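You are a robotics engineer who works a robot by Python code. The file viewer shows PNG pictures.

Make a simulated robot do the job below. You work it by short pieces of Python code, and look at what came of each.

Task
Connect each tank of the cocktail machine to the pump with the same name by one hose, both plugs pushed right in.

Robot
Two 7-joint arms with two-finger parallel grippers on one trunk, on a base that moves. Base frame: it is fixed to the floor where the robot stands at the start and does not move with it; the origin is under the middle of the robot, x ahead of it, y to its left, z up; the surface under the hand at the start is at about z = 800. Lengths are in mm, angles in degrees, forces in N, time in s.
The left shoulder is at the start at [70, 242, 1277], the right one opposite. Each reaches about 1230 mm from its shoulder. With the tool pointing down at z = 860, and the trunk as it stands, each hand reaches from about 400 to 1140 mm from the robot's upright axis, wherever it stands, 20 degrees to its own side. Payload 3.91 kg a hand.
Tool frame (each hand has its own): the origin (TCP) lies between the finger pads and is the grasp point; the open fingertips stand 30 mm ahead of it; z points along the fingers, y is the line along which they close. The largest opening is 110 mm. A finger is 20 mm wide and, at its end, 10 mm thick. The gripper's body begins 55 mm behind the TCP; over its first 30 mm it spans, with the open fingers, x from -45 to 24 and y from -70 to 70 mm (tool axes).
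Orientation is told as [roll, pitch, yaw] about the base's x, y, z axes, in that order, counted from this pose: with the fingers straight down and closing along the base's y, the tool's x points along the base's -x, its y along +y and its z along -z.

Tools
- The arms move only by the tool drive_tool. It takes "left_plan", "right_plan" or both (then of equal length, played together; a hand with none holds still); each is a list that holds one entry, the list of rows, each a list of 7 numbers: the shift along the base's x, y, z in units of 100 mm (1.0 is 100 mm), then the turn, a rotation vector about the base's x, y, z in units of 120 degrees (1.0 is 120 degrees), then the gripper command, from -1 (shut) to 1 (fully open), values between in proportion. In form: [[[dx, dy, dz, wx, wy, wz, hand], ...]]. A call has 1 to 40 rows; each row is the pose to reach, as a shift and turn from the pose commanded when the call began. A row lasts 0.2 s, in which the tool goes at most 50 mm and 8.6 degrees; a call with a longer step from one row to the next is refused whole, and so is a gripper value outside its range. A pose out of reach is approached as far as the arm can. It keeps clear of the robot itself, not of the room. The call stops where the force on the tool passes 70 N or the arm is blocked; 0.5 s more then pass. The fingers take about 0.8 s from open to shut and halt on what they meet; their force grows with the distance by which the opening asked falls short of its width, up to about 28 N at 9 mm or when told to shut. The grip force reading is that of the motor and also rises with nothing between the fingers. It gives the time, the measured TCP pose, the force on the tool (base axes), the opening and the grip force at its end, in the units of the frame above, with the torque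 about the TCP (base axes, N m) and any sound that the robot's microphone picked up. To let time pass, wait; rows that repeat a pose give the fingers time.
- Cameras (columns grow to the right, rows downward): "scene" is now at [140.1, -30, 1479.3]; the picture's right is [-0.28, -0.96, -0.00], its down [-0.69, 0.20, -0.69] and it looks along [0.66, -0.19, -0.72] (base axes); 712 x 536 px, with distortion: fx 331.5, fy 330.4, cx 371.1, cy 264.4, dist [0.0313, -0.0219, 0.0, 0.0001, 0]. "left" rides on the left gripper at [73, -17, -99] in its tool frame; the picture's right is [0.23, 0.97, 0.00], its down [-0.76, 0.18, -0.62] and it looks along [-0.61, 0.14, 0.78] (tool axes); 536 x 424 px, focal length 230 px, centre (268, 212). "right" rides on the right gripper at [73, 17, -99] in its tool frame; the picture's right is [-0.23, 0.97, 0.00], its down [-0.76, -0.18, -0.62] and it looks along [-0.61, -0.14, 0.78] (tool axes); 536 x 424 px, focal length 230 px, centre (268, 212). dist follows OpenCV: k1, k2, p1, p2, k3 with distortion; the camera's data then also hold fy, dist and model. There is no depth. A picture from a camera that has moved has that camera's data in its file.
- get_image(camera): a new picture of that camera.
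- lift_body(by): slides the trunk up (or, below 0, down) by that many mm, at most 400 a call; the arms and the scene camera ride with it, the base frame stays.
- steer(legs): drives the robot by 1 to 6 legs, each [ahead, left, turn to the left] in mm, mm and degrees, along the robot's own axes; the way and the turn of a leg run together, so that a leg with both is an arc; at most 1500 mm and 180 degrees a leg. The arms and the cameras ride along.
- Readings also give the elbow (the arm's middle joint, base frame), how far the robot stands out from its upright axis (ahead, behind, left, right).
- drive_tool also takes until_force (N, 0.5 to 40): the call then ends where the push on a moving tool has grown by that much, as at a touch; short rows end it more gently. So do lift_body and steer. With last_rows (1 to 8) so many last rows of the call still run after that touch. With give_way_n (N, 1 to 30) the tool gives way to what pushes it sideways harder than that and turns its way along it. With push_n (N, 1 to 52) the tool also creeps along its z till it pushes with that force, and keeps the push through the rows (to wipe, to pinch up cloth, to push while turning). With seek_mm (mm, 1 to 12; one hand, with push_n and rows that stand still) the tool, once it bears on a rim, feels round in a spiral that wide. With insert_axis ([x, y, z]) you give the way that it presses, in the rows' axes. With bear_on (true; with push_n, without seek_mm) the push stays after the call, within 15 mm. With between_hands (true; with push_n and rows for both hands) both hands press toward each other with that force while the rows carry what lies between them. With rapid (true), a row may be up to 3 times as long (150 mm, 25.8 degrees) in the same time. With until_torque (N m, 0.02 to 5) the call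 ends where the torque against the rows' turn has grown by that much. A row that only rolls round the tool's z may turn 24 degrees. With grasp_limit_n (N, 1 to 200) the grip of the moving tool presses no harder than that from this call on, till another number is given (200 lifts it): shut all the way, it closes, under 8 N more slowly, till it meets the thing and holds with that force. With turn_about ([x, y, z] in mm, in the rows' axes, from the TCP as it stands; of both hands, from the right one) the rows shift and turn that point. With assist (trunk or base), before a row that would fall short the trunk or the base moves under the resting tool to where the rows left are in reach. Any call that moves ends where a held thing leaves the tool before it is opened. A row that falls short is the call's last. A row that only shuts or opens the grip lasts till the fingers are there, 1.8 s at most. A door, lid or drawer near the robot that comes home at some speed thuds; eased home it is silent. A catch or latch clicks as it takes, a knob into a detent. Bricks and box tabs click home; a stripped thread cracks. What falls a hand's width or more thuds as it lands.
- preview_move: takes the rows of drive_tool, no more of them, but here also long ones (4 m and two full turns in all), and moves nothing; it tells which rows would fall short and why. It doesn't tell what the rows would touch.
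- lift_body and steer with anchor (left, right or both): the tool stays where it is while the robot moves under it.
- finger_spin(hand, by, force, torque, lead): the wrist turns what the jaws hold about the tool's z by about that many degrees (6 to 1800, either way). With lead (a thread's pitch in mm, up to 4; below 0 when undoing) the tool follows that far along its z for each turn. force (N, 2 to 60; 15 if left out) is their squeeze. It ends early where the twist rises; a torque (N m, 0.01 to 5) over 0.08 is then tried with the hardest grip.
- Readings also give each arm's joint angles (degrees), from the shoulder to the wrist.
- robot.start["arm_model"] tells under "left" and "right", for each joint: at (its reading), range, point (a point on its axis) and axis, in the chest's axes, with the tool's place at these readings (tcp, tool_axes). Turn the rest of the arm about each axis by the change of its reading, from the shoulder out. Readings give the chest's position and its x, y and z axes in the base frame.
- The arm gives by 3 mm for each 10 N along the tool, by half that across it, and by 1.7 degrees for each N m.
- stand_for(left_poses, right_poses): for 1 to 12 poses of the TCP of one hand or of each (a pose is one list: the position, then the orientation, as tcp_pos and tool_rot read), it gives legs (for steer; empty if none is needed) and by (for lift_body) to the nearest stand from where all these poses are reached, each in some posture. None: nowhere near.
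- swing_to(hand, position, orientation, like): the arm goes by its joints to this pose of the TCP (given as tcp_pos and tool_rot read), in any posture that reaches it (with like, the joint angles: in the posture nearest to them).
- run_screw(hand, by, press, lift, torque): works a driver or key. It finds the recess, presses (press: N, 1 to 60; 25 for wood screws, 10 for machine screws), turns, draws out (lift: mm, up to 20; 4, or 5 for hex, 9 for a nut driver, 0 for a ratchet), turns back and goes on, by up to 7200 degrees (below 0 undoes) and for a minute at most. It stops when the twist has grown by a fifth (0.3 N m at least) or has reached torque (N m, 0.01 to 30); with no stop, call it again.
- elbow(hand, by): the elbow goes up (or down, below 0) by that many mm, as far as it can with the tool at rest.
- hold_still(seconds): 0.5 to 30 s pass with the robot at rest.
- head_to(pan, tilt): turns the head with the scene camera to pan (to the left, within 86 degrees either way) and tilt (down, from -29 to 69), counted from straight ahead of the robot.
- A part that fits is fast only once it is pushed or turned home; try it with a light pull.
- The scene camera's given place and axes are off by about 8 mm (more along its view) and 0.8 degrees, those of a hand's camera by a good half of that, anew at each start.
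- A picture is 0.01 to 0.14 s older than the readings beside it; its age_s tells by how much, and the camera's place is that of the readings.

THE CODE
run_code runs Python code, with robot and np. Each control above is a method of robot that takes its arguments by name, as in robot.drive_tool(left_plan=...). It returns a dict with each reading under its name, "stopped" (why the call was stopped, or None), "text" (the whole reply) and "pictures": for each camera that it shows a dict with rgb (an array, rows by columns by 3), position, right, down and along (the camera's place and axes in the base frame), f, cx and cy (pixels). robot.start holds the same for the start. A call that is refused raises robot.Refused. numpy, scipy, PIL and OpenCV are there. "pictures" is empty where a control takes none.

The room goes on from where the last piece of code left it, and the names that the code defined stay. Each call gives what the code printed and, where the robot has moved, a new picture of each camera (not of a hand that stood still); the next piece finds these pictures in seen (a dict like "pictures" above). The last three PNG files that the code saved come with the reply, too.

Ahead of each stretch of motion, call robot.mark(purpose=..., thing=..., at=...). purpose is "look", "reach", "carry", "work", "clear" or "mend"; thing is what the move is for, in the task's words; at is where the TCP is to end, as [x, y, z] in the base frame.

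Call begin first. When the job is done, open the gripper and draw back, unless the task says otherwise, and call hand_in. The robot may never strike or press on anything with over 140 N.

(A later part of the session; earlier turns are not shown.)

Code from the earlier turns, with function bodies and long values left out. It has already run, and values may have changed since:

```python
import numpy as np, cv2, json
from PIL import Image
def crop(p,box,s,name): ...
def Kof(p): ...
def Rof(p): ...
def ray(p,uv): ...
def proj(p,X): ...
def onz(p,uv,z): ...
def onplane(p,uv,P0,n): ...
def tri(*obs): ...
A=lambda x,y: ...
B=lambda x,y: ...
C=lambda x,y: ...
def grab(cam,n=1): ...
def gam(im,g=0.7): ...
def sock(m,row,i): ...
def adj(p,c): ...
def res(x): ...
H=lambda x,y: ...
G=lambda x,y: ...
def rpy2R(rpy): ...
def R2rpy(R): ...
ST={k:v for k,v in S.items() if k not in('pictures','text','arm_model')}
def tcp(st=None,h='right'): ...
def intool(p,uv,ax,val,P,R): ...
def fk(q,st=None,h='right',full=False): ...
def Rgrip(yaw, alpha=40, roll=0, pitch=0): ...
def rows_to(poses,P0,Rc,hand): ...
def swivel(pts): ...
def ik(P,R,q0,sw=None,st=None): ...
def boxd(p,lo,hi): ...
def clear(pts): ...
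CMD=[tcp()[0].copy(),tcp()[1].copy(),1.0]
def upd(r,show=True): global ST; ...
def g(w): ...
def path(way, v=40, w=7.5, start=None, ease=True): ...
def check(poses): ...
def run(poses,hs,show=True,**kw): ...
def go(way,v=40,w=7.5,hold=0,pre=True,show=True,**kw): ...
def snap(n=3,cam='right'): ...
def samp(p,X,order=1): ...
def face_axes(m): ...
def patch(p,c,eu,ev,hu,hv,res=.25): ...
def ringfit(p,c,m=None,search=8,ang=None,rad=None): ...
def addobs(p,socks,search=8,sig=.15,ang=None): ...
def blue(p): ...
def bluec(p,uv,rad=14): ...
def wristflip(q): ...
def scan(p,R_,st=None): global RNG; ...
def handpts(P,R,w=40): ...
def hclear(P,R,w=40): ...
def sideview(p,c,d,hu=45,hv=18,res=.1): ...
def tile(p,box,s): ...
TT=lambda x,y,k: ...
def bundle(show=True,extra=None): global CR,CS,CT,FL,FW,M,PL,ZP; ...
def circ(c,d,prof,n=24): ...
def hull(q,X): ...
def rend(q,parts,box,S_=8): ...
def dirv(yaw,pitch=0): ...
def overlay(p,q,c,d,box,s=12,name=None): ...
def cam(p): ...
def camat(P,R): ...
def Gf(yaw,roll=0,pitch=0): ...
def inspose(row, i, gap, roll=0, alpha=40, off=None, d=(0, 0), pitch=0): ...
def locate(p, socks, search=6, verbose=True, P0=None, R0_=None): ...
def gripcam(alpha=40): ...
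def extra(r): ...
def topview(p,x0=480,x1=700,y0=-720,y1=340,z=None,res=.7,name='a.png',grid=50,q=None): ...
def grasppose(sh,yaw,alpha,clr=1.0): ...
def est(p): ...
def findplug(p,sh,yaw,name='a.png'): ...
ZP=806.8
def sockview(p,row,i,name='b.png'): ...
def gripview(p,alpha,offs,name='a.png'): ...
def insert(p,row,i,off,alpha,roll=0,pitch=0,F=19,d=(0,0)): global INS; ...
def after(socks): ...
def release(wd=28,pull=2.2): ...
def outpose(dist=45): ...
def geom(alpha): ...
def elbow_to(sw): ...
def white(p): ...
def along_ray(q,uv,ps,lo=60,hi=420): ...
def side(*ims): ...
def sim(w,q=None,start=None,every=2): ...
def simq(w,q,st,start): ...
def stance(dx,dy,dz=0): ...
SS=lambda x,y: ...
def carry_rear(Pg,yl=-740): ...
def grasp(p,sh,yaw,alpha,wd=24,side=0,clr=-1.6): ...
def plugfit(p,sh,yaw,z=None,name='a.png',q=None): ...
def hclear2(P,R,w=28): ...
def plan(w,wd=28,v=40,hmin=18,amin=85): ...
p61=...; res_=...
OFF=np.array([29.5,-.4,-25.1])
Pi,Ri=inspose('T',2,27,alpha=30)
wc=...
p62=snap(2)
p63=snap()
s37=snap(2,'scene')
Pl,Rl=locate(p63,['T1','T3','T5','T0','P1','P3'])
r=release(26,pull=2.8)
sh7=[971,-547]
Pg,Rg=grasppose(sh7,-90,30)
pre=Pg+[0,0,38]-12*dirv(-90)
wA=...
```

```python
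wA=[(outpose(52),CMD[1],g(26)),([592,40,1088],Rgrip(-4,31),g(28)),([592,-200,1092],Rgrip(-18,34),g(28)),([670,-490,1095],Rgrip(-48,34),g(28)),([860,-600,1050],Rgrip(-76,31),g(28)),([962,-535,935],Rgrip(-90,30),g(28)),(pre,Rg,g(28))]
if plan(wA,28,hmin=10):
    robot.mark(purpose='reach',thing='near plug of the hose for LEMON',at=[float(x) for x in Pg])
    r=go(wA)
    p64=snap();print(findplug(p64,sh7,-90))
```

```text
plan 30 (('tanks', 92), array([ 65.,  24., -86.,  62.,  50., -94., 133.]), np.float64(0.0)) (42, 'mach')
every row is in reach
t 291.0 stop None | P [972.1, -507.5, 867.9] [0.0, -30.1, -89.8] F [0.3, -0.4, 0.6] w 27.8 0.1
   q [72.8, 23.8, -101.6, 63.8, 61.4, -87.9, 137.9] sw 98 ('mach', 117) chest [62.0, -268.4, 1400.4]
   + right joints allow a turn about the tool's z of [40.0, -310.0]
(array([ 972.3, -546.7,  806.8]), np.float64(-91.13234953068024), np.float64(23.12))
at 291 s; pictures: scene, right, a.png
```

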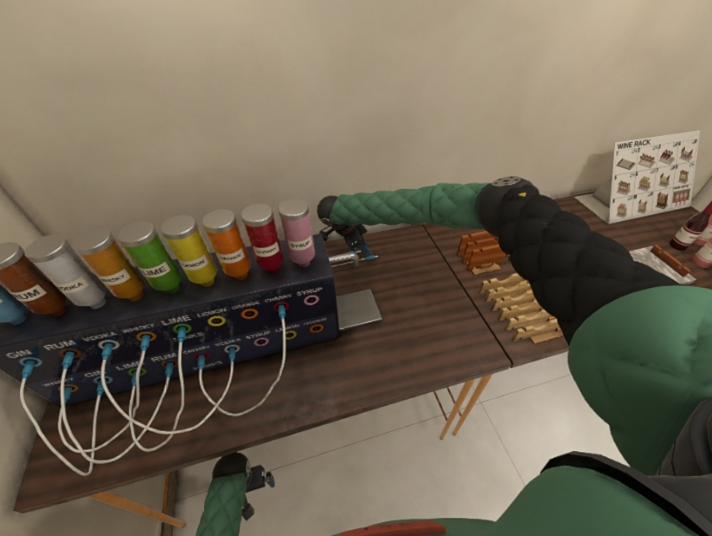

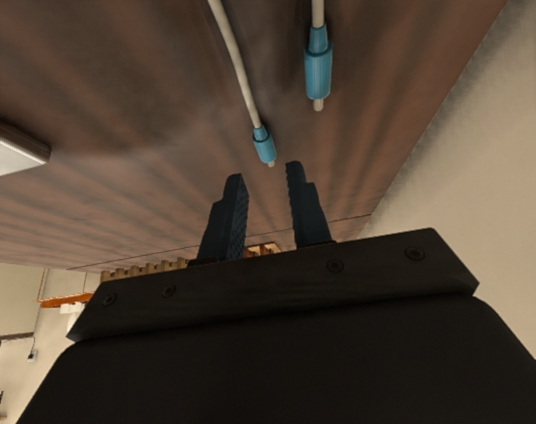

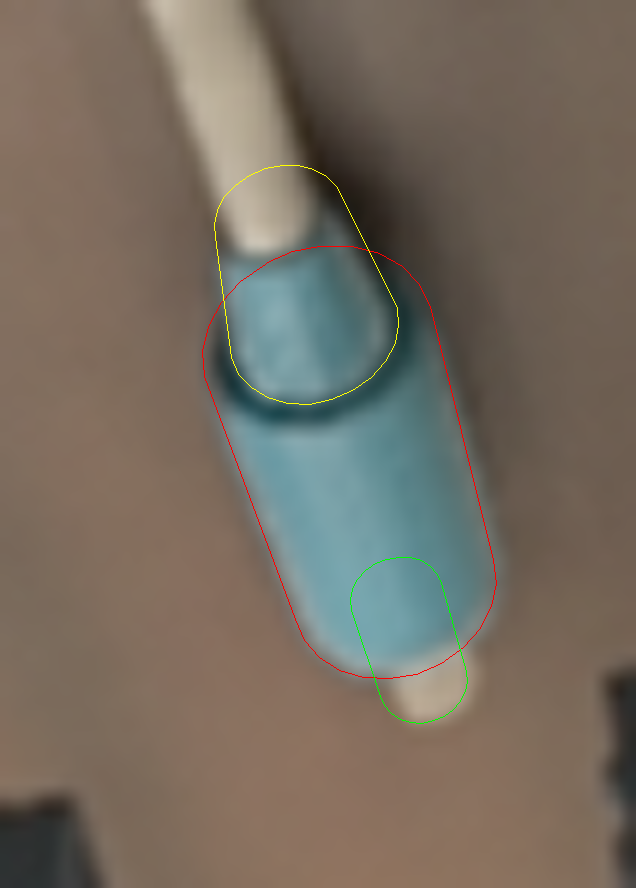

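```python
sh,yw,_=findplug(p64,sh7,-90,name=None)
try: print('h8',findplug(p64,[1012,-495],-90,name=None))
except Exception as e: print(e)
robot.mark(purpose='reach',thing='near plug of the hose for LEMON',at=[float(x) for x in grasppose(sh,yw,30)[0]])
r=grasp(p64,sh,yw,30,28)
p65=snap();gripview(p65,30,[[29.5,-.4,-25.1,0]])
```

```text
h8 (array([1012.8, -495.7,  806.8]), np.float64(-89.99795734157934), np.float64(57.98))
pose err [ 0.6 -0.5 -0.8]
touch [972.4, -518.5, 831.2] [-0.6, 0.3, 0.8] aim [ 972.9 -517.9  828.5]
t 294.3 stop None | P [972.4, -517.9, 833.2] [-0.1, -30.0, -90.6] F [1.1, -0.4, 0.1] w 12.7 28.4
   q [70.8, 22.8, -102.1, 60.0, 61.2, -85.4, 137.4] sw 99 ('spout', 110) chest [61.5, -269.5, 1398.7]
   + right joints allow a turn about the tool's z of [40.0, -310.0]
at 294 s; pictures: scene, right, a.png
```

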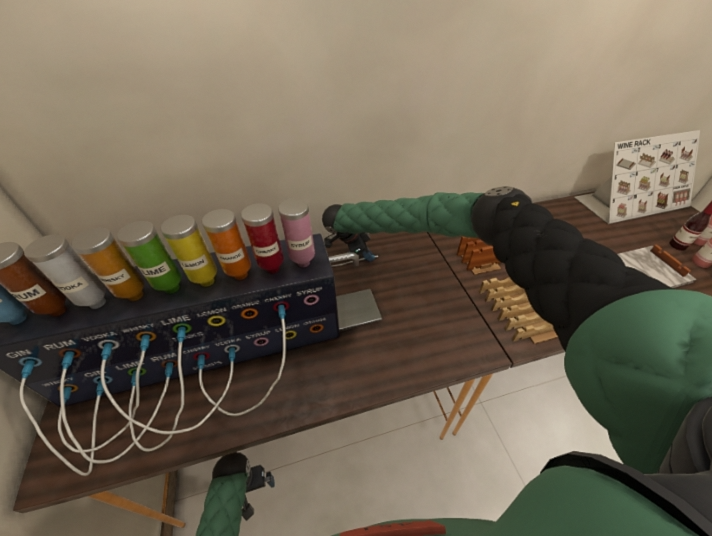

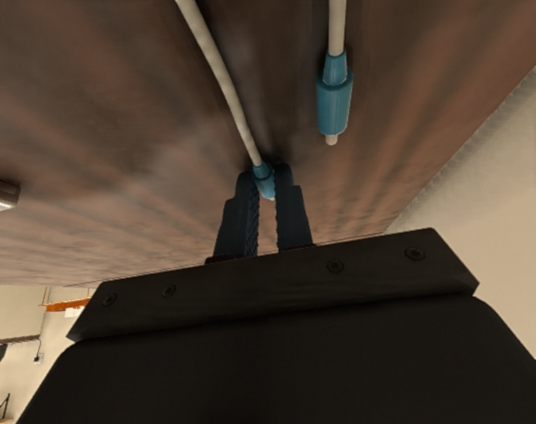

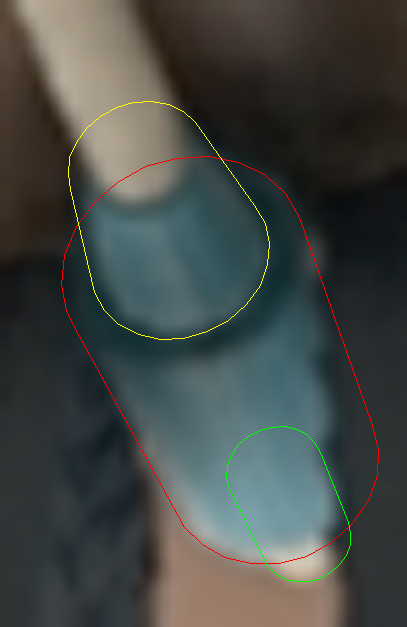

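```python
P0=CMD[0].copy()
Ppre,Rpre=inspose('P',7,27,42,30,OFF)
print(Ppre)
wB=[(P0+[0,-8,70],Rgrip(-90,30),-1),([955,-660,1040],Rgrip(-80,30),-1),([915,-745,1185],Rgrip(-55,30),-1),([830,-690,1245],Rgrip(8,30),-1),([775,-590,1240],Rgrip(66,30),-1)]
wC=[([755,-520,1175],Rgrip(76,30),-1),([700,-450,1105],Rgrip(78,30),-1),([638,-385,1020],Rgrip(64,30,10),-1),([613,-320,940],Rgrip(40,30,28),-1),([616,-275,900],Rgrip(14,30,42),-1),(Ppre,Rpre,-1)]
q=sim(wB,every=3);print();q=sim(wC,q=q,start=wB[-1],every=1)
```

```text
[ 633.4 -248.6  892.4]
0 [ 972. -520.  856.] [  72.   24. -102.   62.   62.  -87.  137.] 0.0 sw 99 ('spout', 120) ('table', 27)
3 [ 969. -561.  954.] [  78.   31. -101.   72.   62.  -90.  133.] 0.0 sw 99 ('back', 148) ('back', 89)
6 [ 956. -655. 1033.] [  83.   42. -101.   81.   62.  -90.  124.] 0.0 sw 100 ('back', 171) ('back', 102)
9 [ 932. -726. 1142.] [  91.   53. -101.   91.   61.  -87.  106.] 0.0 sw 98 ('back', 220) ('back', 128)
12 [ 903. -743. 1200.] [  95.   60. -100.   99.   61.  -82.   89.] 0.0 sw 96 ('back', 275) ('back', 164)
15 [ 872. -727. 1228.] [ 97.  66. -99. 106.  64. -74.  69.] 0.0 sw 94 ('back', 326) ('back', 208)
18 [ 842. -702. 1243.] [ 98.  70. -98. 111.  70. -67.  49.] 0.0 sw 93 ('back', 364) ('back', 245)
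21 [ 818. -675. 1245.] [ 97.  72. -97. 113.  79. -61.  25.] 0.0 sw 92 ('back', 383) ('back', 266)
24 [ 796. -640. 1244.] [ 96.  72. -96. 114.  91. -59.   1.] 0.0 sw 92 ('back', 387) ('spout', 253)
27 [ 777. -597. 1241.] [ 95.  70. -95. 114. 102. -60. -22.] 0.0 sw 92 ('back', 377) ('spout', 223)
28 [ 775. -590. 1240.] [ 94.  69. -95. 114. 103. -61. -25.] 0.0 sw 92 ('back', 375) ('spout', 219)

0 [ 772. -573. 1224.] [ 93.  68. -95. 114. 103. -60. -26.] 0.0 sw 92 ('tanks', 367) ('spout', 196)
1 [ 765. -545. 1199.] [ 92.  66. -96. 115. 102. -58. -28.] 0.0 sw 93 ('tanks', 333) ('spout', 161)
2 [ 755. -519. 1174.] [ 90.  64. -97. 116. 101. -57. -29.] 0.0 sw 94 ('tanks', 300) ('spout', 129)
3 [ 739. -495. 1151.] [ 89.  63. -98. 118.  98. -54. -26.] 0.0 sw 95 ('tanks', 269) ('spout', 98)
4 [ 719. -471. 1128.] [ 87.  62. -99. 120.  94. -52. -23.] 0.0 sw 96 ('tanks', 240) ('spout', 72)
5 [ 699. -449. 1104.] [  85.   61. -100.  122.   90.  -50.  -19.] 0.0 sw 96 ('tanks', 215) ('spout', 60)
6 [ 678. -428. 1077.] [  83.   59. -101.  124.   86.  -48.  -10.] 0.0 sw 96 ('tanks', 196) ('mach', 48)
7 [ 656. -407. 1050.] [  81.   58. -102.  125.   81.  -46.   -1.] 0.0 sw 97 ('tanks', 184) ('mach', 35)
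8 [ 640. -389. 1025.] [  78.   56. -103.  126.   76.  -45.    8.] 0.0 sw 96 ('tanks', 177) ('mach', 30)
9 [ 631. -371. 1002.] [  75.   55. -102.  125.   73.  -42.   16.] 0.0 sw 96 ('tanks', 172) ('mach', 35)
10 [ 623. -355.  981.] [  71.   53. -101.  125.   69.  -40.   25.] 0.0 sw 94 ('mach', 158) ('mach', 32)
11 [ 617. -339.  962.] [  67.   52. -100.  124.   65.  -38.   33.] 0.0 sw 93 ('mach', 145) ('mach', 26)
12 [ 613. -325.  945.] [ 64.  51. -98. 123.  62. -37.  41.] 0.0 sw 91 ('mach', 135) ('mach', 23)
13 [ 613. -313.  933.] [ 59.  50. -95. 123.  57. -35.  49.] 0.0 sw 89 ('mach', 132) ('mach', 23)
14 [ 613. -302.  921.] [ 54.  49. -92. 122.  50. -35.  58.] 0.0 sw 85 ('mach', 134) ('mach', 26)
15 [ 614. -292.  911.] [ 49.  48. -87. 122.  43. -35.  67.] 0.0 sw 81 ('mach', 138) ('mach', 31)
16 [ 615. -281.  903.] [ 43.  47. -82. 121.  36. -35.  75.] 0.0 sw 77 ('mach', 143) ('mach', 36)
17 [ 618. -269.  898.] [ 37.  45. -77. 121.  28. -38.  83.] 0.0 sw 71 ('mach', 148) ('mach', 42)
18 [ 628. -255.  894.] [ 33.  42. -73. 121.  21. -44.  91.] 0.0 sw 65 ('mach', 148) ('mach', 36)
19 [ 633. -249.  892.] [ 31.  40. -72. 120.  17. -46.  93.] 0.0 sw 62 ('mach', 148) ('mach', 30)
at 294 s; pictures: none, as the robot has not moved
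```

```python
w1=wB+wC[:1]
if plan(w1,14):
    robot.mark(purpose='carry',thing='hose for LEMON to the LEMON pump',at=[float(x) for x in Ppre])
    r=go(w1,v=36)
    p66=snap();ps=snap(1,'scene')
```

```text
plan 31 (('spout', 120), array([ 90.,  64., -97., 116., 101., -57., -29.]), np.float64(0.0)) (87, 'back')
every row is in reach
t 301.8 stop None | P [755.7, -519.1, 1175.0] [0.3, -30.1, 76.0] F [-0.8, -0.9, 0.2] w 12.7 27.8
   q [91.0, 63.7, -97.3, 115.9, 101.5, -56.8, -28.7] sw 94 ('tanks', 298) chest [59.0, -271.3, 1396.4]
   + right joints allow a turn about the tool's z of [200.0, -140.0]
at 302 s; pictures: scene, right
```

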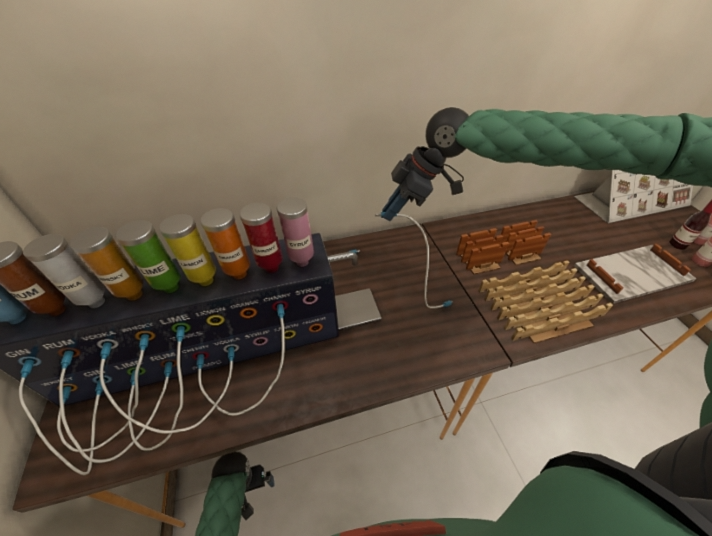

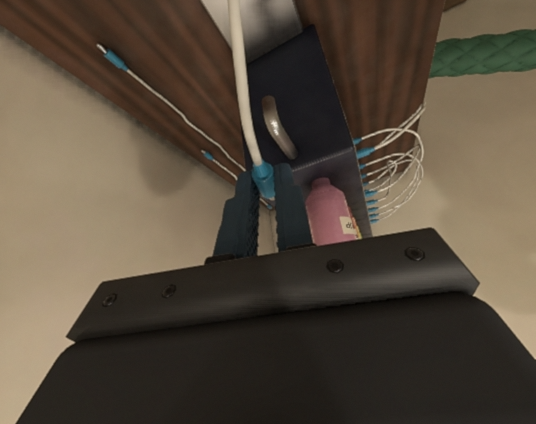

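```python
q66=camat(*est(p66));print('h9',onz(q66,bluec(p66,(207,155),8),ZP),'h8',onz(q66,bluec(p66,(115,59),14),ZP),'tail',onz(cam(ps),bluec(ps,(446,304),8),ZP))
w2=wC[1:]
if plan(w2,14,v=24):
    r=go(w2,v=24,w=6)
    p67=snap();locate(p67,['P4','P5','P6','P8','T6','T8'])
    Image.fromarray(side(gripview(p67,30,[[29.5,-.4,-25.1,0]],None),sockview(p67,'P',7,None))).save('a.png')
```

```text
h9 [1057.4 -177.6  806.8] h8 [1014.4 -477.7  806.8] tail [ 712.8 -704.8  806.8]
plan 22 (('mach', 132), array([ 32.,  40., -73., 120.,  18., -46.,  94.]), np.float64(0.0)) (23, 'mach')
every row is in reach
t 307.2 stop None | P [635.2, -248.3, 893.2] [46.6, -21.9, -21.0] F [0.6, 0.1, -0.1] w 12.7 27.6
   q [33.1, 39.9, -73.6, 120.2, 16.5, -45.7, 95.3] sw 64 ('mach', 150) chest [59.0, -270.0, 1400.7]
   + right joints allow a turn about the tool's z of [150.0, -350.0]
   P4 [411.7  42.5] [-2.3  0.5] 77
   P5 [370.8  91.3] [-1.5  0.5] 155
   P6 [325.7 145. ] [-0.5  0.5] 225
   P8 [215.6 266.6] [ 1.  -4.8] 11
   T6 [471.2 222.9] [-0.6 -0.9] 123
   T8 [349.5 388.5] [ 4.3 -5.9] 7
  corr [-1.96 -0.69  0.31  0.01 -0.01  0.03] res [ 0.03  0.01  0.01 -0.05 -0.04  0.06  0.   -0.01] Pc-Pp [-5.18 -0.51 -0.9 ]
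at 307 s; pictures: scene, right, a.png
```

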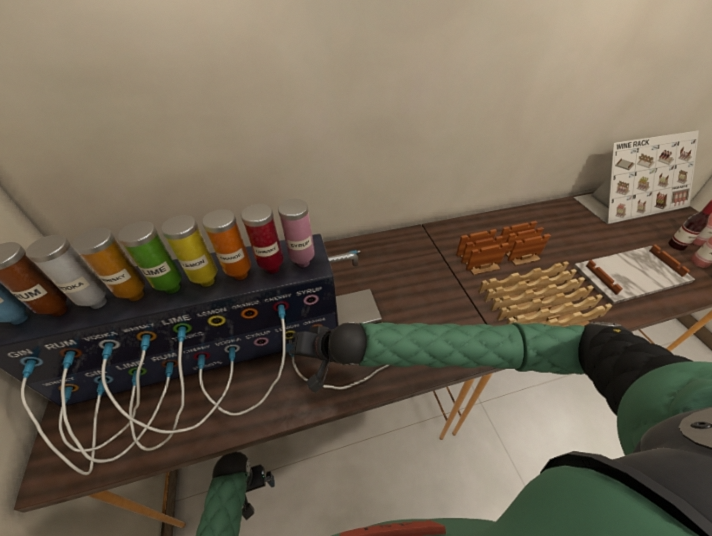

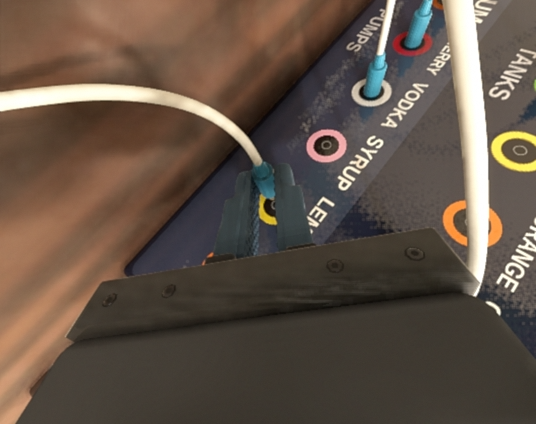

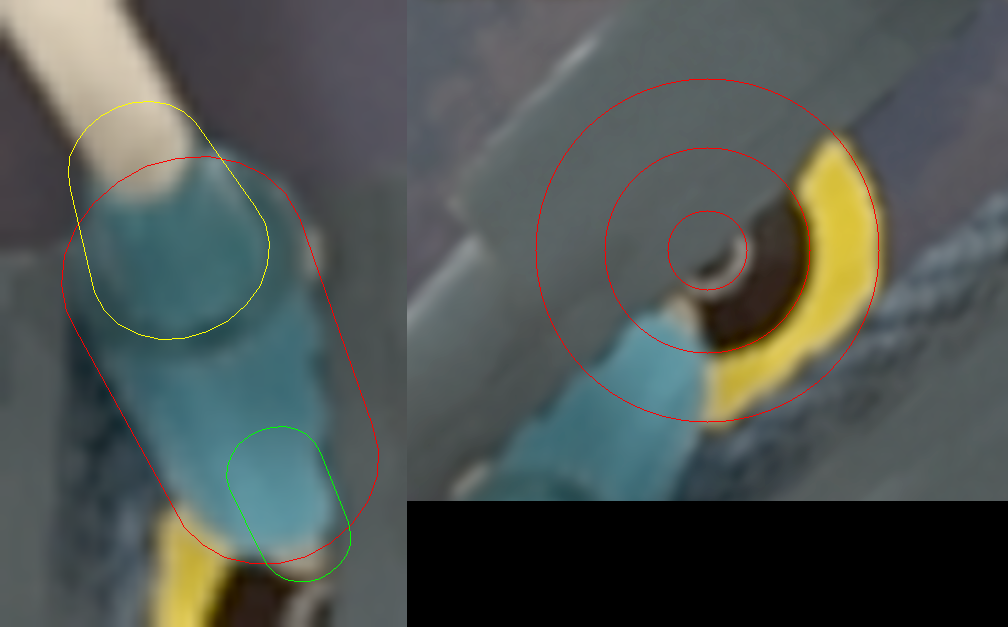

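```python
r=insert(p67,'P',7,[29.5,-.4,-25.2],30,roll=42)
p68,o=after(['P4','P5','P6','T6','T5'])
ps=snap(1,'scene')
```

```text
gap 29.7 lateral [-0.   0.5 -0.6] turn [-0.4  0.2 -0.1]
t 310.4 stop stopped in row 13 (right hand): the force on the tool changed by as much as was asked; the commanded pose now lies on the row's line, as far along as the tool got | P [664.7, -248.3, 893.1] [45.8, -21.5, -20.5] F [-3.3, -1.5, -0.1] w 12.7 27.8
   q [36.1, 39.2, -74.1, 117.3, 20.6, -45.0, 93.7] sw 65 ('mach', 118) chest [58.5, -269.6, 1398.7]
   + right joints allow a turn about the tool's z of [150.0, -350.0]
   + heard snap
   + stopped in row 13 (right hand) the force on the tool changed by as much as was asked; the commanded pose now lies on the row's line, as far along as the tool got
socket in grip frame [ 28.9  -0.2 -25.6] planned [ 29.5  -0.4 -25.2] heard snap fingers front 24.9
at 310 s; pictures: scene, right
```

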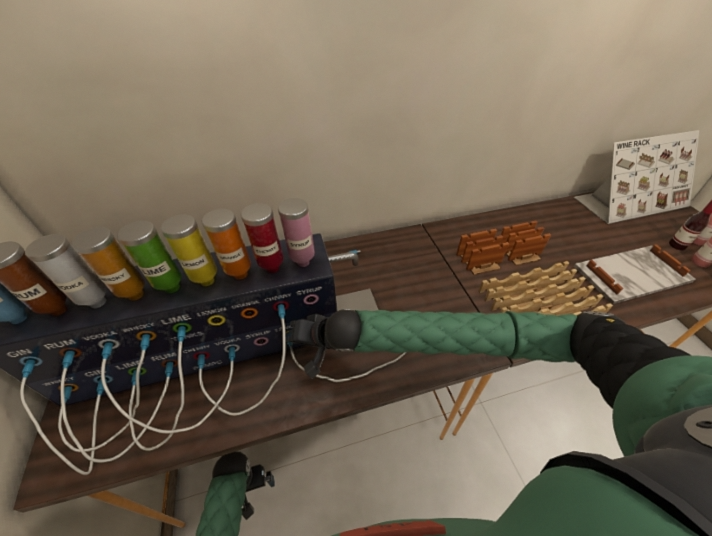

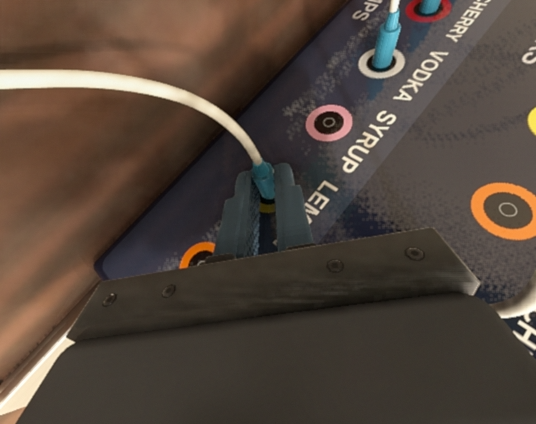

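```python
robot.mark(purpose='work',thing='light pull on the LEMON pump plug',at=[float(x) for x in CMD[0]])
r=release(26,pull=2.8)
qs=cam(ps)
for uv in [(340,381),(360,376),(380,368),(395,360),(405,353)]: print(uv,onz(qs,uv,803))
topview(ps,480,820,-800,-150,res=.7,name='a.png')
```

```text
pull [3.2, -2.15, 2.38] []
open 26.0 [0.8, -0.2, 0.1] []
(340, 381) [ 563.7 -333.9  803. ]
(360, 376) [ 562.4 -385.9  803. ]
(380, 368) [ 569.  -441.8  803. ]
(395, 360) [ 579.6 -487.1  803. ]
(405, 353) [ 591.6 -520.   803. ]
at 312 s; pictures: scene, right, a.png
```

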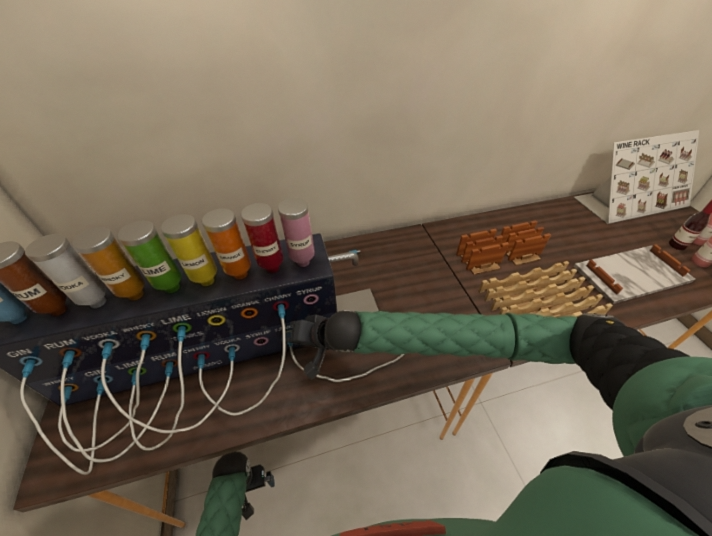

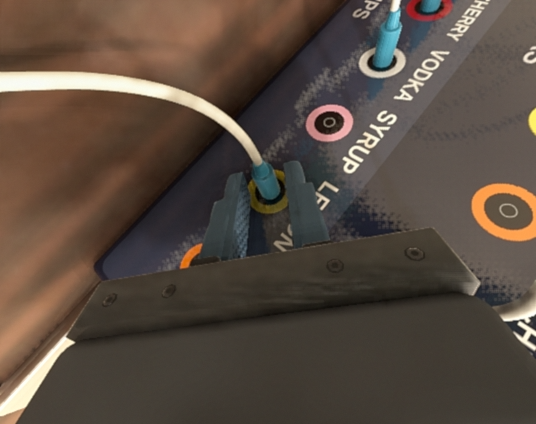

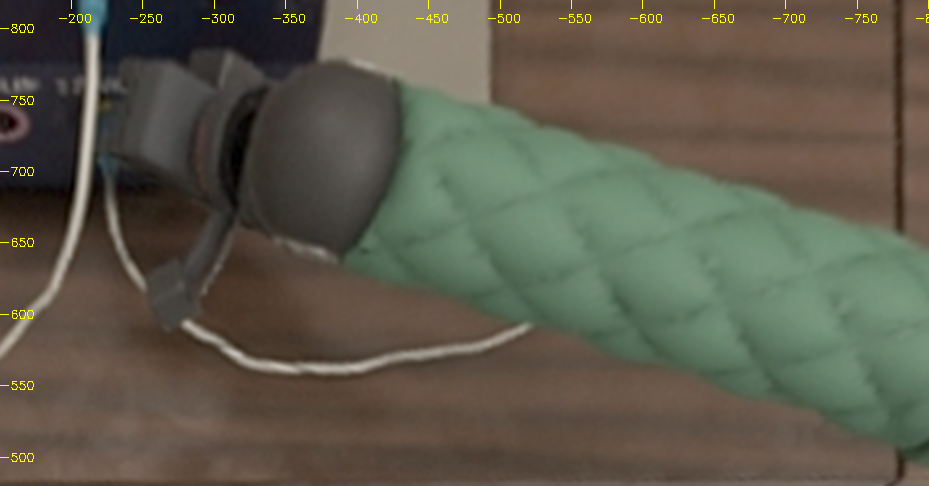

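```python
shg=[625,-611];ywg=-68
Pg,Rg=grasppose(shg,ywg,30);pre=Pg+[0,0,50]-12*dirv(ywg)
w=[(outpose(48),CMD[1],g(26)),([612,-385,950],Rgrip(-18,30,26),g(28)),([604,-510,925],Rgrip(-52,30,6),g(30)),(pre,Rg,g(30))]
sim(w)
if plan(w,28,hmin=15):
    robot.mark(purpose='reach',thing='free plug of the LEMON hose',at=[float(x) for x in Pg])
    r=go(w,v=36)
    p69=snap();topview(p69,520,720,-720,-480,res=.4,name='a.png',q=camat(*est(p69)))
```

```text
0 [ 651. -261.  911.] [ 36.  41. -73. 120.  21. -46.  94.] 0.0 sw 66 ('mach', 131) ('mach', 13)
2 [ 624. -321.  940.] [ 34.  47. -71. 128.  17. -58. 100.] 0.0 sw 68 ('mach', 176) ('mach', 36)
4 [ 612. -389.  950.] [ 34.  50. -70. 132.  15. -73. 105.] 0.0 sw 70 ('mach', 206) ('mach', 49)
6 [ 607. -438.  945.] [ 33.  51. -69. 133.  16. -85. 111.] 0.0 sw 70 ('mach', 206) ('mach', 85)
8 [ 604. -482.  934.] [ 33.  51. -67. 131.  18. -97. 117.] 0.0 sw 70 ('mach', 193) ('table', 102)
10 [ 605. -533.  913.] [  31.   51.  -65.  127.   22. -104.  123.] 0.0 sw 71 ('mach', 176) ('table', 83)
12 [ 610. -573.  881.] [  29.   52.  -63.  122.   25. -106.  127.] 0.0 sw 72 ('mach', 172) ('table', 52)
plan 13 (('mach', 131), array([  29.,   52.,  -63.,  122.,   25., -106.,  127.]), np.float64(0.0)) (36, 'mach')
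every row is in reach
t 315.4 stop None | P [609.2, -572.6, 881.3] [0.3, -30.1, -67.9] F [0.6, 0.3, -0.3] w 29.7 0.0
   q [29.0, 51.0, -62.3, 121.9, 24.2, -107.1, 126.8] sw 71 ('mach', 170) chest [56.7, -271.1, 1398.8]
   + right joints allow a turn about the tool's z of [110.0, -340.0]
Traceback (most recent call last):
  File "code101", line 8, in <module>
    p69=snap();topview(p69,520,720,-720,-480,res=.4,name='a.png',q=camat(*est(p69)))
               ~~~~~~~^^^^^^^^^^^^^^^^^^^^^^^^^^^^^^^^^^^^^^^^^^^^^^^^^^^^^^^^^^^^^^
  File "code29", line 8, in topview
    c=np.array([(x0+x1)/2,(y0+y1)/2,z]);im=gam(patch(q,c,-ey,-ex,(y1-y0)/2,(x1-x0)/2,res)).copy()
                                               ~~~~~^^^^^^^^^^^^^^^^^^^^^^^^^^^^^^^^^^^^^
  File "code9", line 12, in patch
    return np.clip(samp(p,X,3),0,255).astype(np.uint8)
                   ~~~~^^^^^^^
  File "code9", line 5, in samp
    uv=proj(p,X.reshape(-1,3));im=p['rgb'].astype(float)
                                  ~^^^^^^^
KeyError: 'rgb'
at 315 s; pictures: scene, right
```

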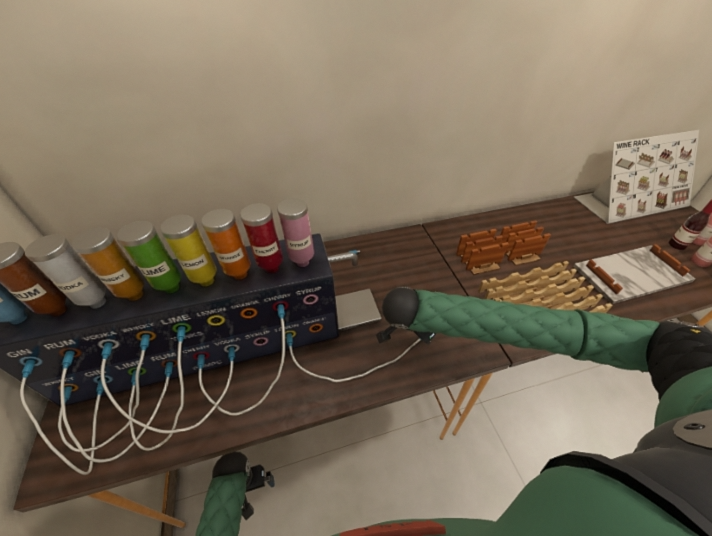

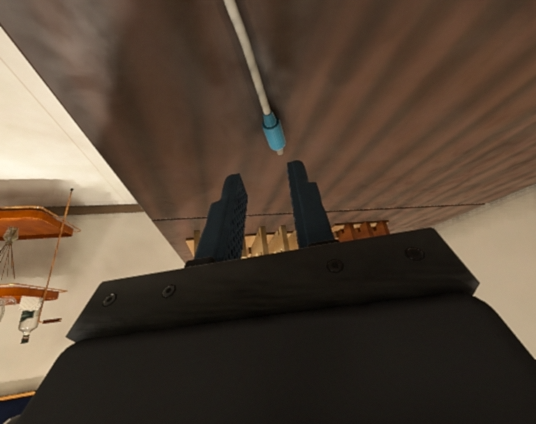

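```python
q69=camat(*est(p69));a=onz(q69,(269,116),ZP);b=onz(q69,(280.5,153),ZP);print(a,b)
yw0=np.degrees(np.arctan2(*(b-a)[1::-1]));s0=b-12*dirv(yw0)
sh,yw,sc=findplug(p69,s0[:2],yw0);print(sh,yw,sc)
```

```text
[ 622.  -578.4  806.8] [ 640.8 -620.7  806.8]
[ 634.7 -608.6  806.8] -65.97830626554065 21.95
at 315 s; pictures: a.png
```

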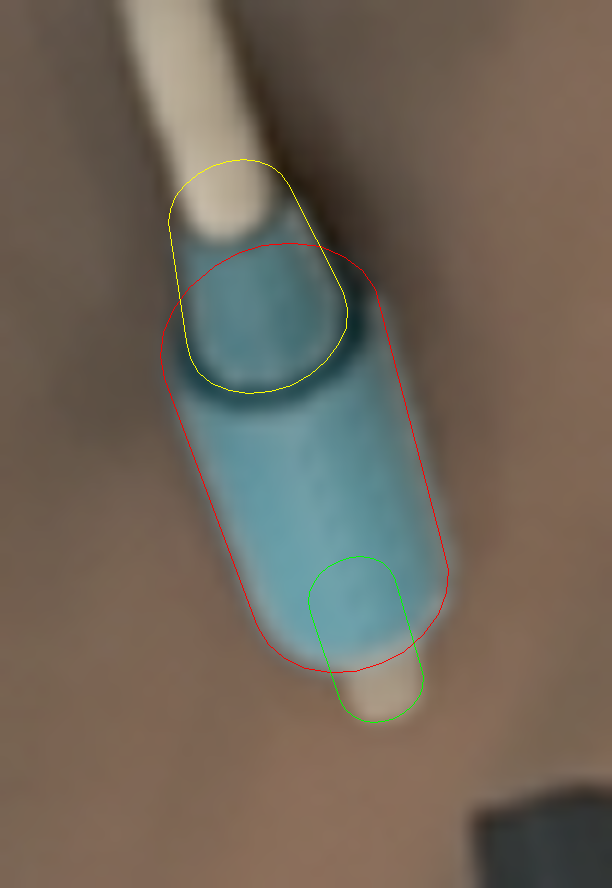

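```python
robot.mark(purpose='reach',thing='free plug of the LEMON hose',at=[float(x) for x in grasppose(sh,yw,30)[0]])
r=grasp(p69,sh,yw,30,30)
p70=snap();gripview(p70,30,[[29.5,-.4,-25.1,0]])
```

```text
pose err [-0.7  1.3 -0.1]
touch [625.4, -581.0, 830.8] [-0.7, -0.9, -0.2] aim [ 622.9 -582.3  828.5]
t 318.3 stop None | P [623.2, -581.6, 831.2] [0.0, -29.8, -65.8] F [0.0, -0.3, -0.7] w 12.4 28.2
   q [28.1, 50.5, -64.1, 116.9, 21.8, -101.1, 124.6] sw 73 ('mach', 172) chest [57.1, -271.1, 1398.5]
   + right joints allow a turn about the tool's z of [110.0, -330.0]
at 318 s; pictures: scene, right, a.png
```

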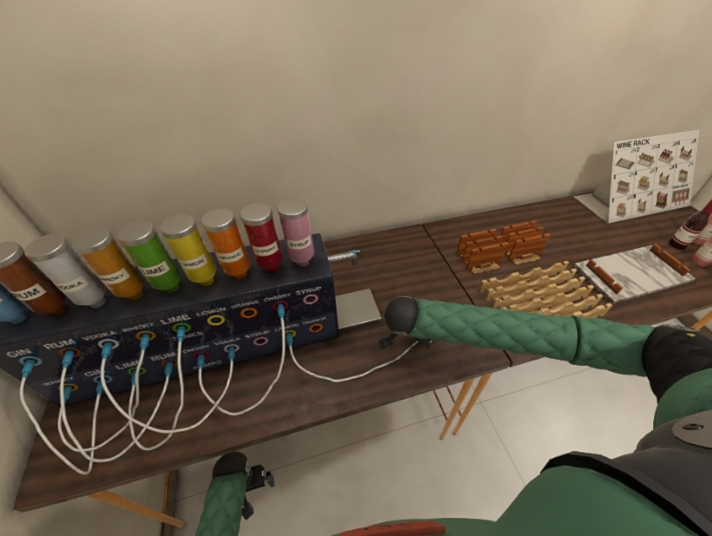

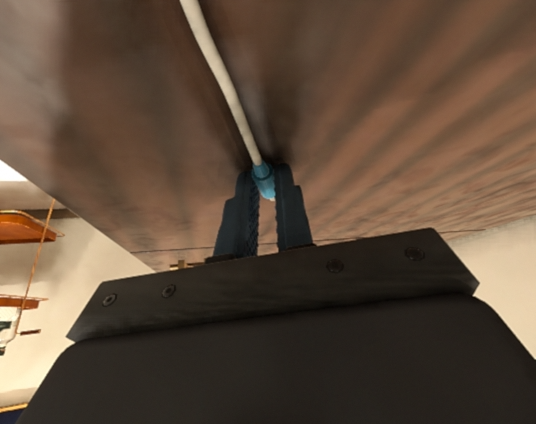

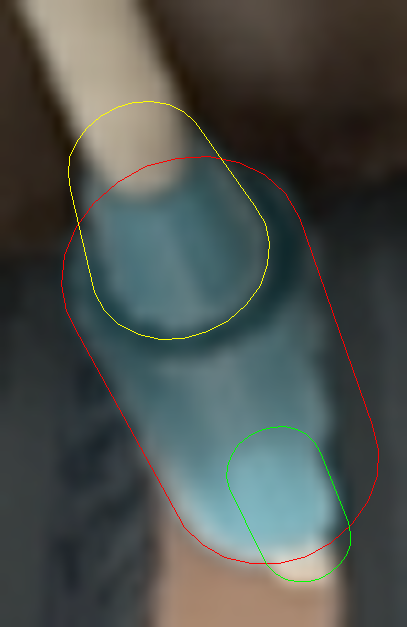

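```python
Ppre,Rpre=inspose('T',5,27,0,30,OFF);P0=CMD[0].copy()
w=[(P0+[-5,14,55],Rgrip(-63,30),-1),([602,-450,1010],Rgrip(-36,32),-1),([590,-310,1068],Rgrip(-14,33),-1),([592,-175,1068],Rgrip(-3,31),-1),([612,-102,1042],Rgrip(0,30),-1),(Ppre,Rpre,-1)]
sim(w)
if plan(w,14,v=32,hmin=20):
    robot.mark(purpose='carry',thing='free plug of the LEMON hose to the LEMON tank',at=[float(x) for x in Ppre])
    r=go(w,v=32)
    p71=snap();locate(p71,['T4','T6','T3','T7','P5','P6','P4'])
    Image.fromarray(side(gripview(p71,30,[[29.5,-.4,-25.1,0]],None),sockview(p71,'T',5,None))).save('a.png')
```

```text
0 [ 623. -577.  855.] [  29.   51.  -64.  118.   23. -102.  124.] 0.0 sw 72 ('mach', 170) ('table', 26)
2 [ 616. -546.  924.] [  33.   51.  -64.  126.   24. -106.  118.] 0.0 sw 71 ('mach', 170) ('table', 94)
4 [ 607. -489.  982.] [  38.   48.  -67.  132.   24. -110.  110.] 0.0 sw 68 ('mach', 189) ('mach', 101)
6 [ 599. -425. 1026.] [  42.   43.  -69.  135.   24. -113.  104.] 0.0 sw 66 ('tanks', 208) ('mach', 74)
8 [ 592. -352. 1061.] [  47.   36.  -72.  136.   25. -115.   98.] 0.0 sw 63 ('rack', 204) ('mach', 67)
10 [ 590. -276. 1068.] [  50.   29.  -75.  134.   25. -114.   94.] 0.0 sw 61 ('rack', 206) ('mach', 70)
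12 [ 591. -197. 1068.] [  51.   20.  -77.  129.   26. -114.   91.] 0.0 sw 59 ('mach', 195) ('mach', 71)
14 [ 603. -118. 1053.] [  52.   13.  -79.  121.   26. -111.   89.] 0.0 sw 58 ('mach', 159) ('mach', 60)
16 [ 632.  -92. 1019.] [  52.   11.  -80.  114.   25. -105.   86.] 0.0 sw 58 ('mach', 137) ('mach', 31)
plan 21 (('mach', 137), array([  52.,   11.,  -80.,  114.,   25., -105.,   86.]), np.float64(0.0)) (31, 'mach')
every row is in reach
t 323.7 stop None | P [632.0, -93.4, 1018.7] [0.4, -30.2, 0.2] F [-0.5, 0.0, 0.0] w 12.4 27.6
   q [62.8, 12.4, -90.0, 115.4, 33.0, -100.5, 96.9] sw 71 ('tanks', 132) chest [59.2, -266.9, 1398.3]
   + right joints allow a turn about the tool's z of [130.0, -300.0]
   T4 [363.  187.7] [-0.9  0.4] 85
   T6 [200.4 220.4] [0.2 0.6] 136
   T3 [457.7 169. ] [-1.6  0.6] 120
   T7 [130.2 234.8] [0.8 0.9] 58
   P5 [261. 100.] [-0.5  1.7] 161
   P6 [198.3 116.7] [0.1 1.6] 246
   P4 [328.9  81.8] [-1.1  1.7] 83
  corr [-1.44  0.45  0.02  0.07  0.02  0.03] res [-0.05  0.15  0.04  0.09  0.02 -0.08 -0.02 -0.15  0.01 -0.02  0.01  0.04 -0.01 -0.05] Pc-Pp [-4.58 -0.46  1.46]
at 324 s; pictures: scene, right, a.png
```

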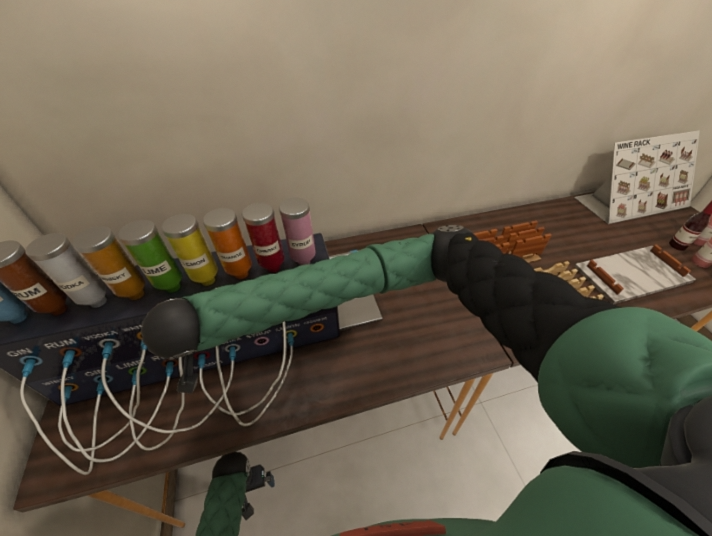

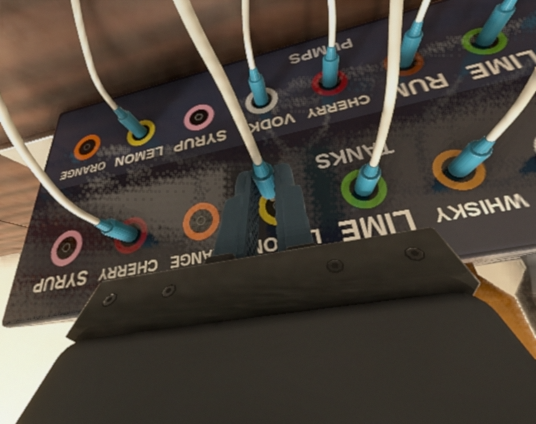

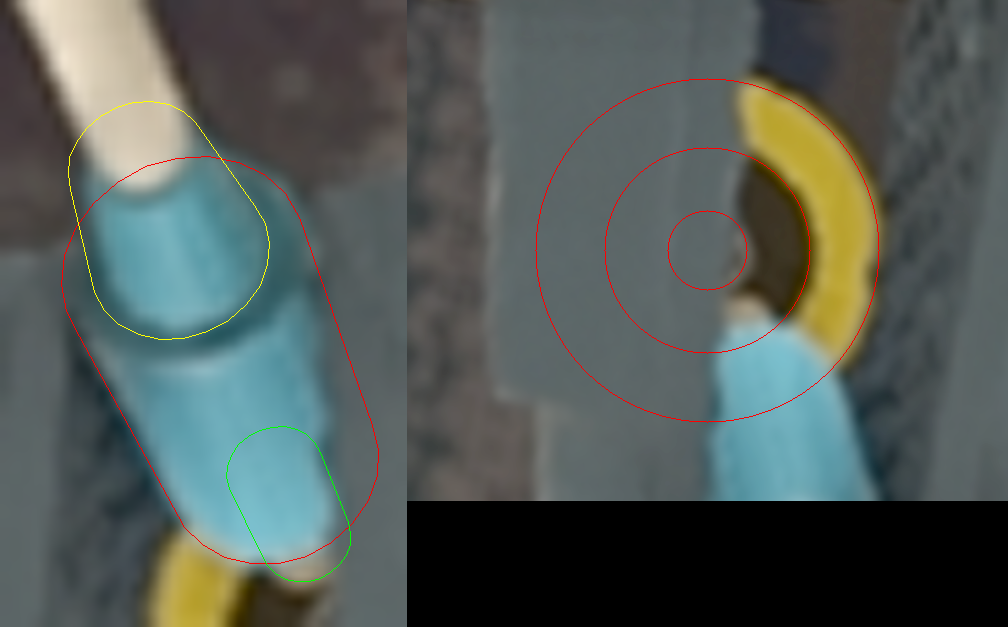

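```python
r=insert(p71,'T',5,[29.7,-.4,-25.2],30)
p72,o=after(['T4','T6','T3','P5','P6','P4'])
```

```text
gap 30.9 lateral [-0.   1.2 -0.8] turn [-0.4  0.1 -0. ]
t 326.9 stop stopped in row 13 (right hand): the force on the tool changed by as much as was asked; the commanded pose now lies on the row's line, as far along as the tool got | P [664.4, -91.4, 1018.8] [-0.4, -28.9, 0.8] F [-3.3, 1.4, -1.1] w 12.4 28.0
   q [63.1, 12.5, -88.3, 112.0, 34.6, -98.6, 93.4] sw 71 ('tanks', 115) chest [59.3, -266.4, 1398.3]
   + right joints allow a turn about the tool's z of [130.0, -310.0]
   + heard snap
   + stopped in row 13 (right hand) the force on the tool changed by as much as was asked; the commanded pose now lies on the row's line, as far along as the tool got
socket in grip frame [ 29.   -0.4 -25.8] planned [ 29.7  -0.4 -25.2] heard snap fingers front 24.9
at 327 s; pictures: scene, right
```

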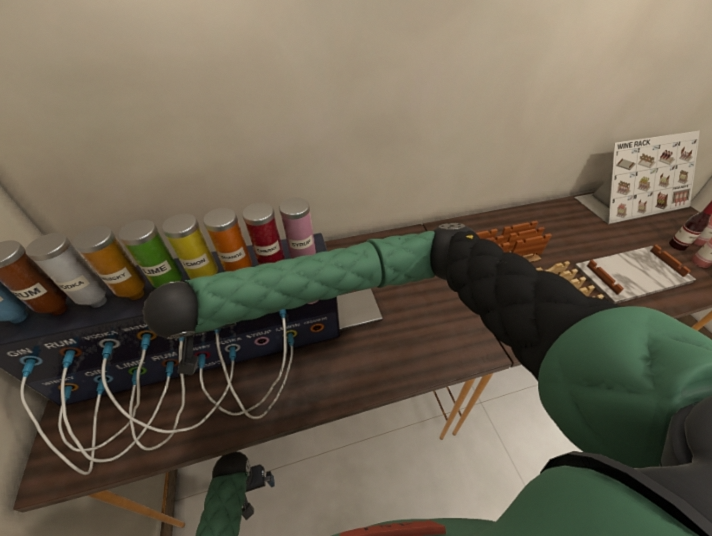

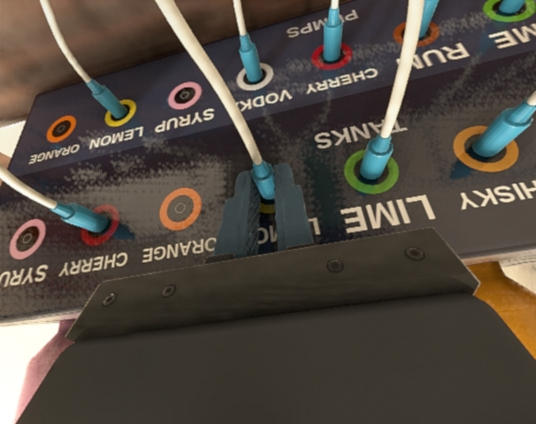

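```python
robot.mark(purpose='work',thing='light pull on the LEMON tank plug',at=[float(x) for x in CMD[0]])
r=release(26,pull=2.8)
sh8=[1012.8,-495.7];Pg,Rg=grasppose(sh8,-90,30);pre=Pg+[0,0,38]-12*dirv(-90)
wA=[(outpose(52),CMD[1],g(26)),([600,-190,1088],Rgrip(-12,34),g(28)),([665,-470,1095],Rgrip(-46,34),g(28)),([870,-590,1050],Rgrip(-76,31),g(28)),([995,-500,940],Rgrip(-90,30),g(28)),(pre,Rg,g(28))]
q=sim(wA+[(Pg,Rg,g(28))])
for sw in (70,80,90,100,110):
    q2,e=ik(Pg,Rg,q,sw);print(sw,q2.round(0),round(e,1),clear(fk(q2,full=True)[2]))
```

```text
pull [2.8, 4.53, 0.46] []
open 25.7 [1.1, 0.4, 0.9] []
0 [ 652.  -91. 1043.] [  64.   13.  -88.  114.   35. -101.   94.] 0.0 sw 71 ('tanks', 118) ('mach', 12)
2 [ 616. -121. 1079.] [  64.   14.  -86.  121.   35. -109.  101.] 0.0 sw 70 ('tanks', 140) ('mach', 46)
4 [ 600. -206. 1089.] [  63.   21.  -85.  129.   33. -115.  108.] 0.0 sw 70 ('tanks', 176) ('mach', 61)
6 [ 609. -287. 1092.] [  65.   30.  -86.  132.   37. -115.  115.] 0.0 sw 74 ('tanks', 187) ('mach', 52)
8 [ 627. -369. 1094.] [  64.   38.  -83.  134.   38. -115.  117.] 0.0 sw 76 ('tanks', 182) ('mach', 39)
10 [ 651. -441. 1095.] [  63.   45.  -81.  132.   40. -113.  119.] 0.0 sw 78 ('tanks', 154) ('tanks', 71)
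12 [ 685. -496. 1093.] [  63.   49.  -78.  128.   42. -112.  121.] 0.0 sw 79 ('tanks', 131) ('tanks', 78)
14 [ 750. -546. 1082.] [  63.   50.  -76.  118.   44. -110.  121.] 0.0 sw 80 ('tanks', 125) ('tanks', 54)
16 [ 828. -582. 1064.] [  64.   48.  -74.  105.   45. -108.  121.] 0.0 sw 79 ('tanks', 153) ('spout', 51)
18 [ 891. -587. 1040.] [  64.   42.  -74.   93.   45. -107.  123.] 0.0 sw 78 ('tanks', 176) ('spout', 75)
20 [ 950. -551.  998.] [  64.   33.  -74.   79.   44. -105.  125.] 0.0 sw 76 ('mach', 170) ('mach', 83)
22 [ 993. -504.  945.] [  64.   24.  -74.   65.   43. -102.  127.] 0.0 sw 74 ('back', 120) ('back', 67)
24 [1012. -458.  883.] [ 62.  16. -76.  53.  41. -97. 127.] 0.0 sw 73 ('spout', 89) ('back', 48)
26 [1013. -467.  831.] [ 61.  14. -77.  47.  40. -92. 126.] 0.0 sw 74 ('spout', 68) ('table', 2)
70 [ 59.  14. -73.  47.  37. -93. 125.] 0.0 ('spout', 64)
80 [ 63.  14. -83.  47.  46. -90. 128.] 0.0 ('spout', 75)
90 [ 67.  15. -93.  47.  55. -87. 130.] 0.0 ('spout', 86)
100 [  71.   14. -104.   47.   64.  -83.  132.] 0.0 ('spout', 96)
110 [  75.   13. -114.   47.   73.  -79.  134.] 0.0 ('back', 99)
at 329 s; pictures: scene, right
```

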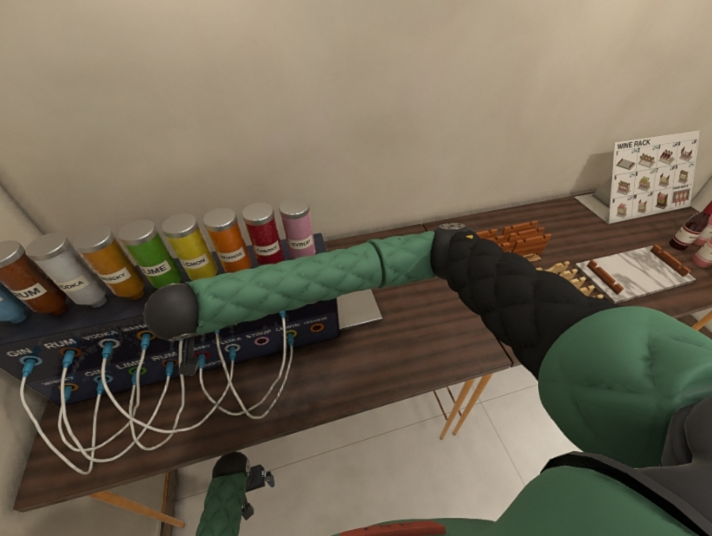

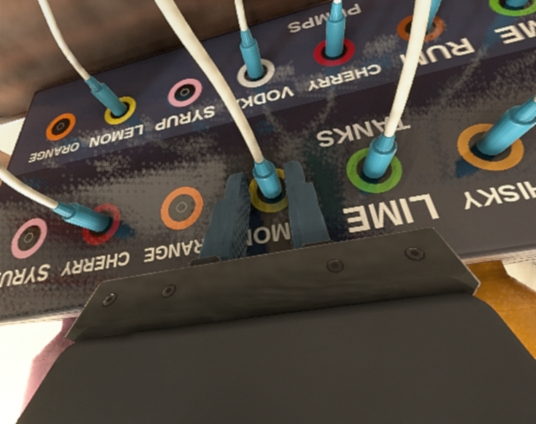

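```python
pre=Pg+[0,0,42]-8*dirv(-90)
wA=[(outpose(52),CMD[1],g(26)),([598,-190,1086],Rgrip(-10,34),g(28)),([655,-480,1090],Rgrip(-44,35),g(28)),([865,-600,1050],Rgrip(-75,32),g(28)),([995,-508,945],Rgrip(-90,30),g(28)),(pre,Rg,g(28))]
if plan(wA,28,hmin=10,amin=80):
    robot.mark(purpose='reach',thing='near plug of the hose for SYRUP',at=[float(x) for x in Pg])
    r=go(wA)
    p73=snap();sh,yw,sc=findplug(p73,sh8,-90);print(sh,yw,sc)
    q2,e=ik(*grasppose(sh,yw,30),np.array(ST['right_joint angles']));print(q2,clear(fk(q2,full=True)[2]))
```

```text
plan 26 (('spout', 80), array([ 61.,  15., -74.,  52.,  39., -96., 126.]), np.float64(0.0)) (38, 'mach')
every row is in reach
t 334.7 stop None | P [1013.3, -460.8, 872.5] [0.4, -29.8, -89.8] F [-0.2, -0.9, 0.6] w 27.9 0.0
   q [69.2, 17.1, -92.0, 53.8, 55.0, -91.1, 132.4] sw 89 ('back', 104) chest [60.7, -268.3, 1396.9]
   + right joints allow a turn about the tool's z of [40.0, -300.0]
[1013.2 -494.3  806.8] -90.98623650688054 15.75
[ 66.8  14.3 -92.3  46.3  54.7 -87.4 130.8] ('spout', 85)
at 335 s; pictures: scene, right, a.png
```

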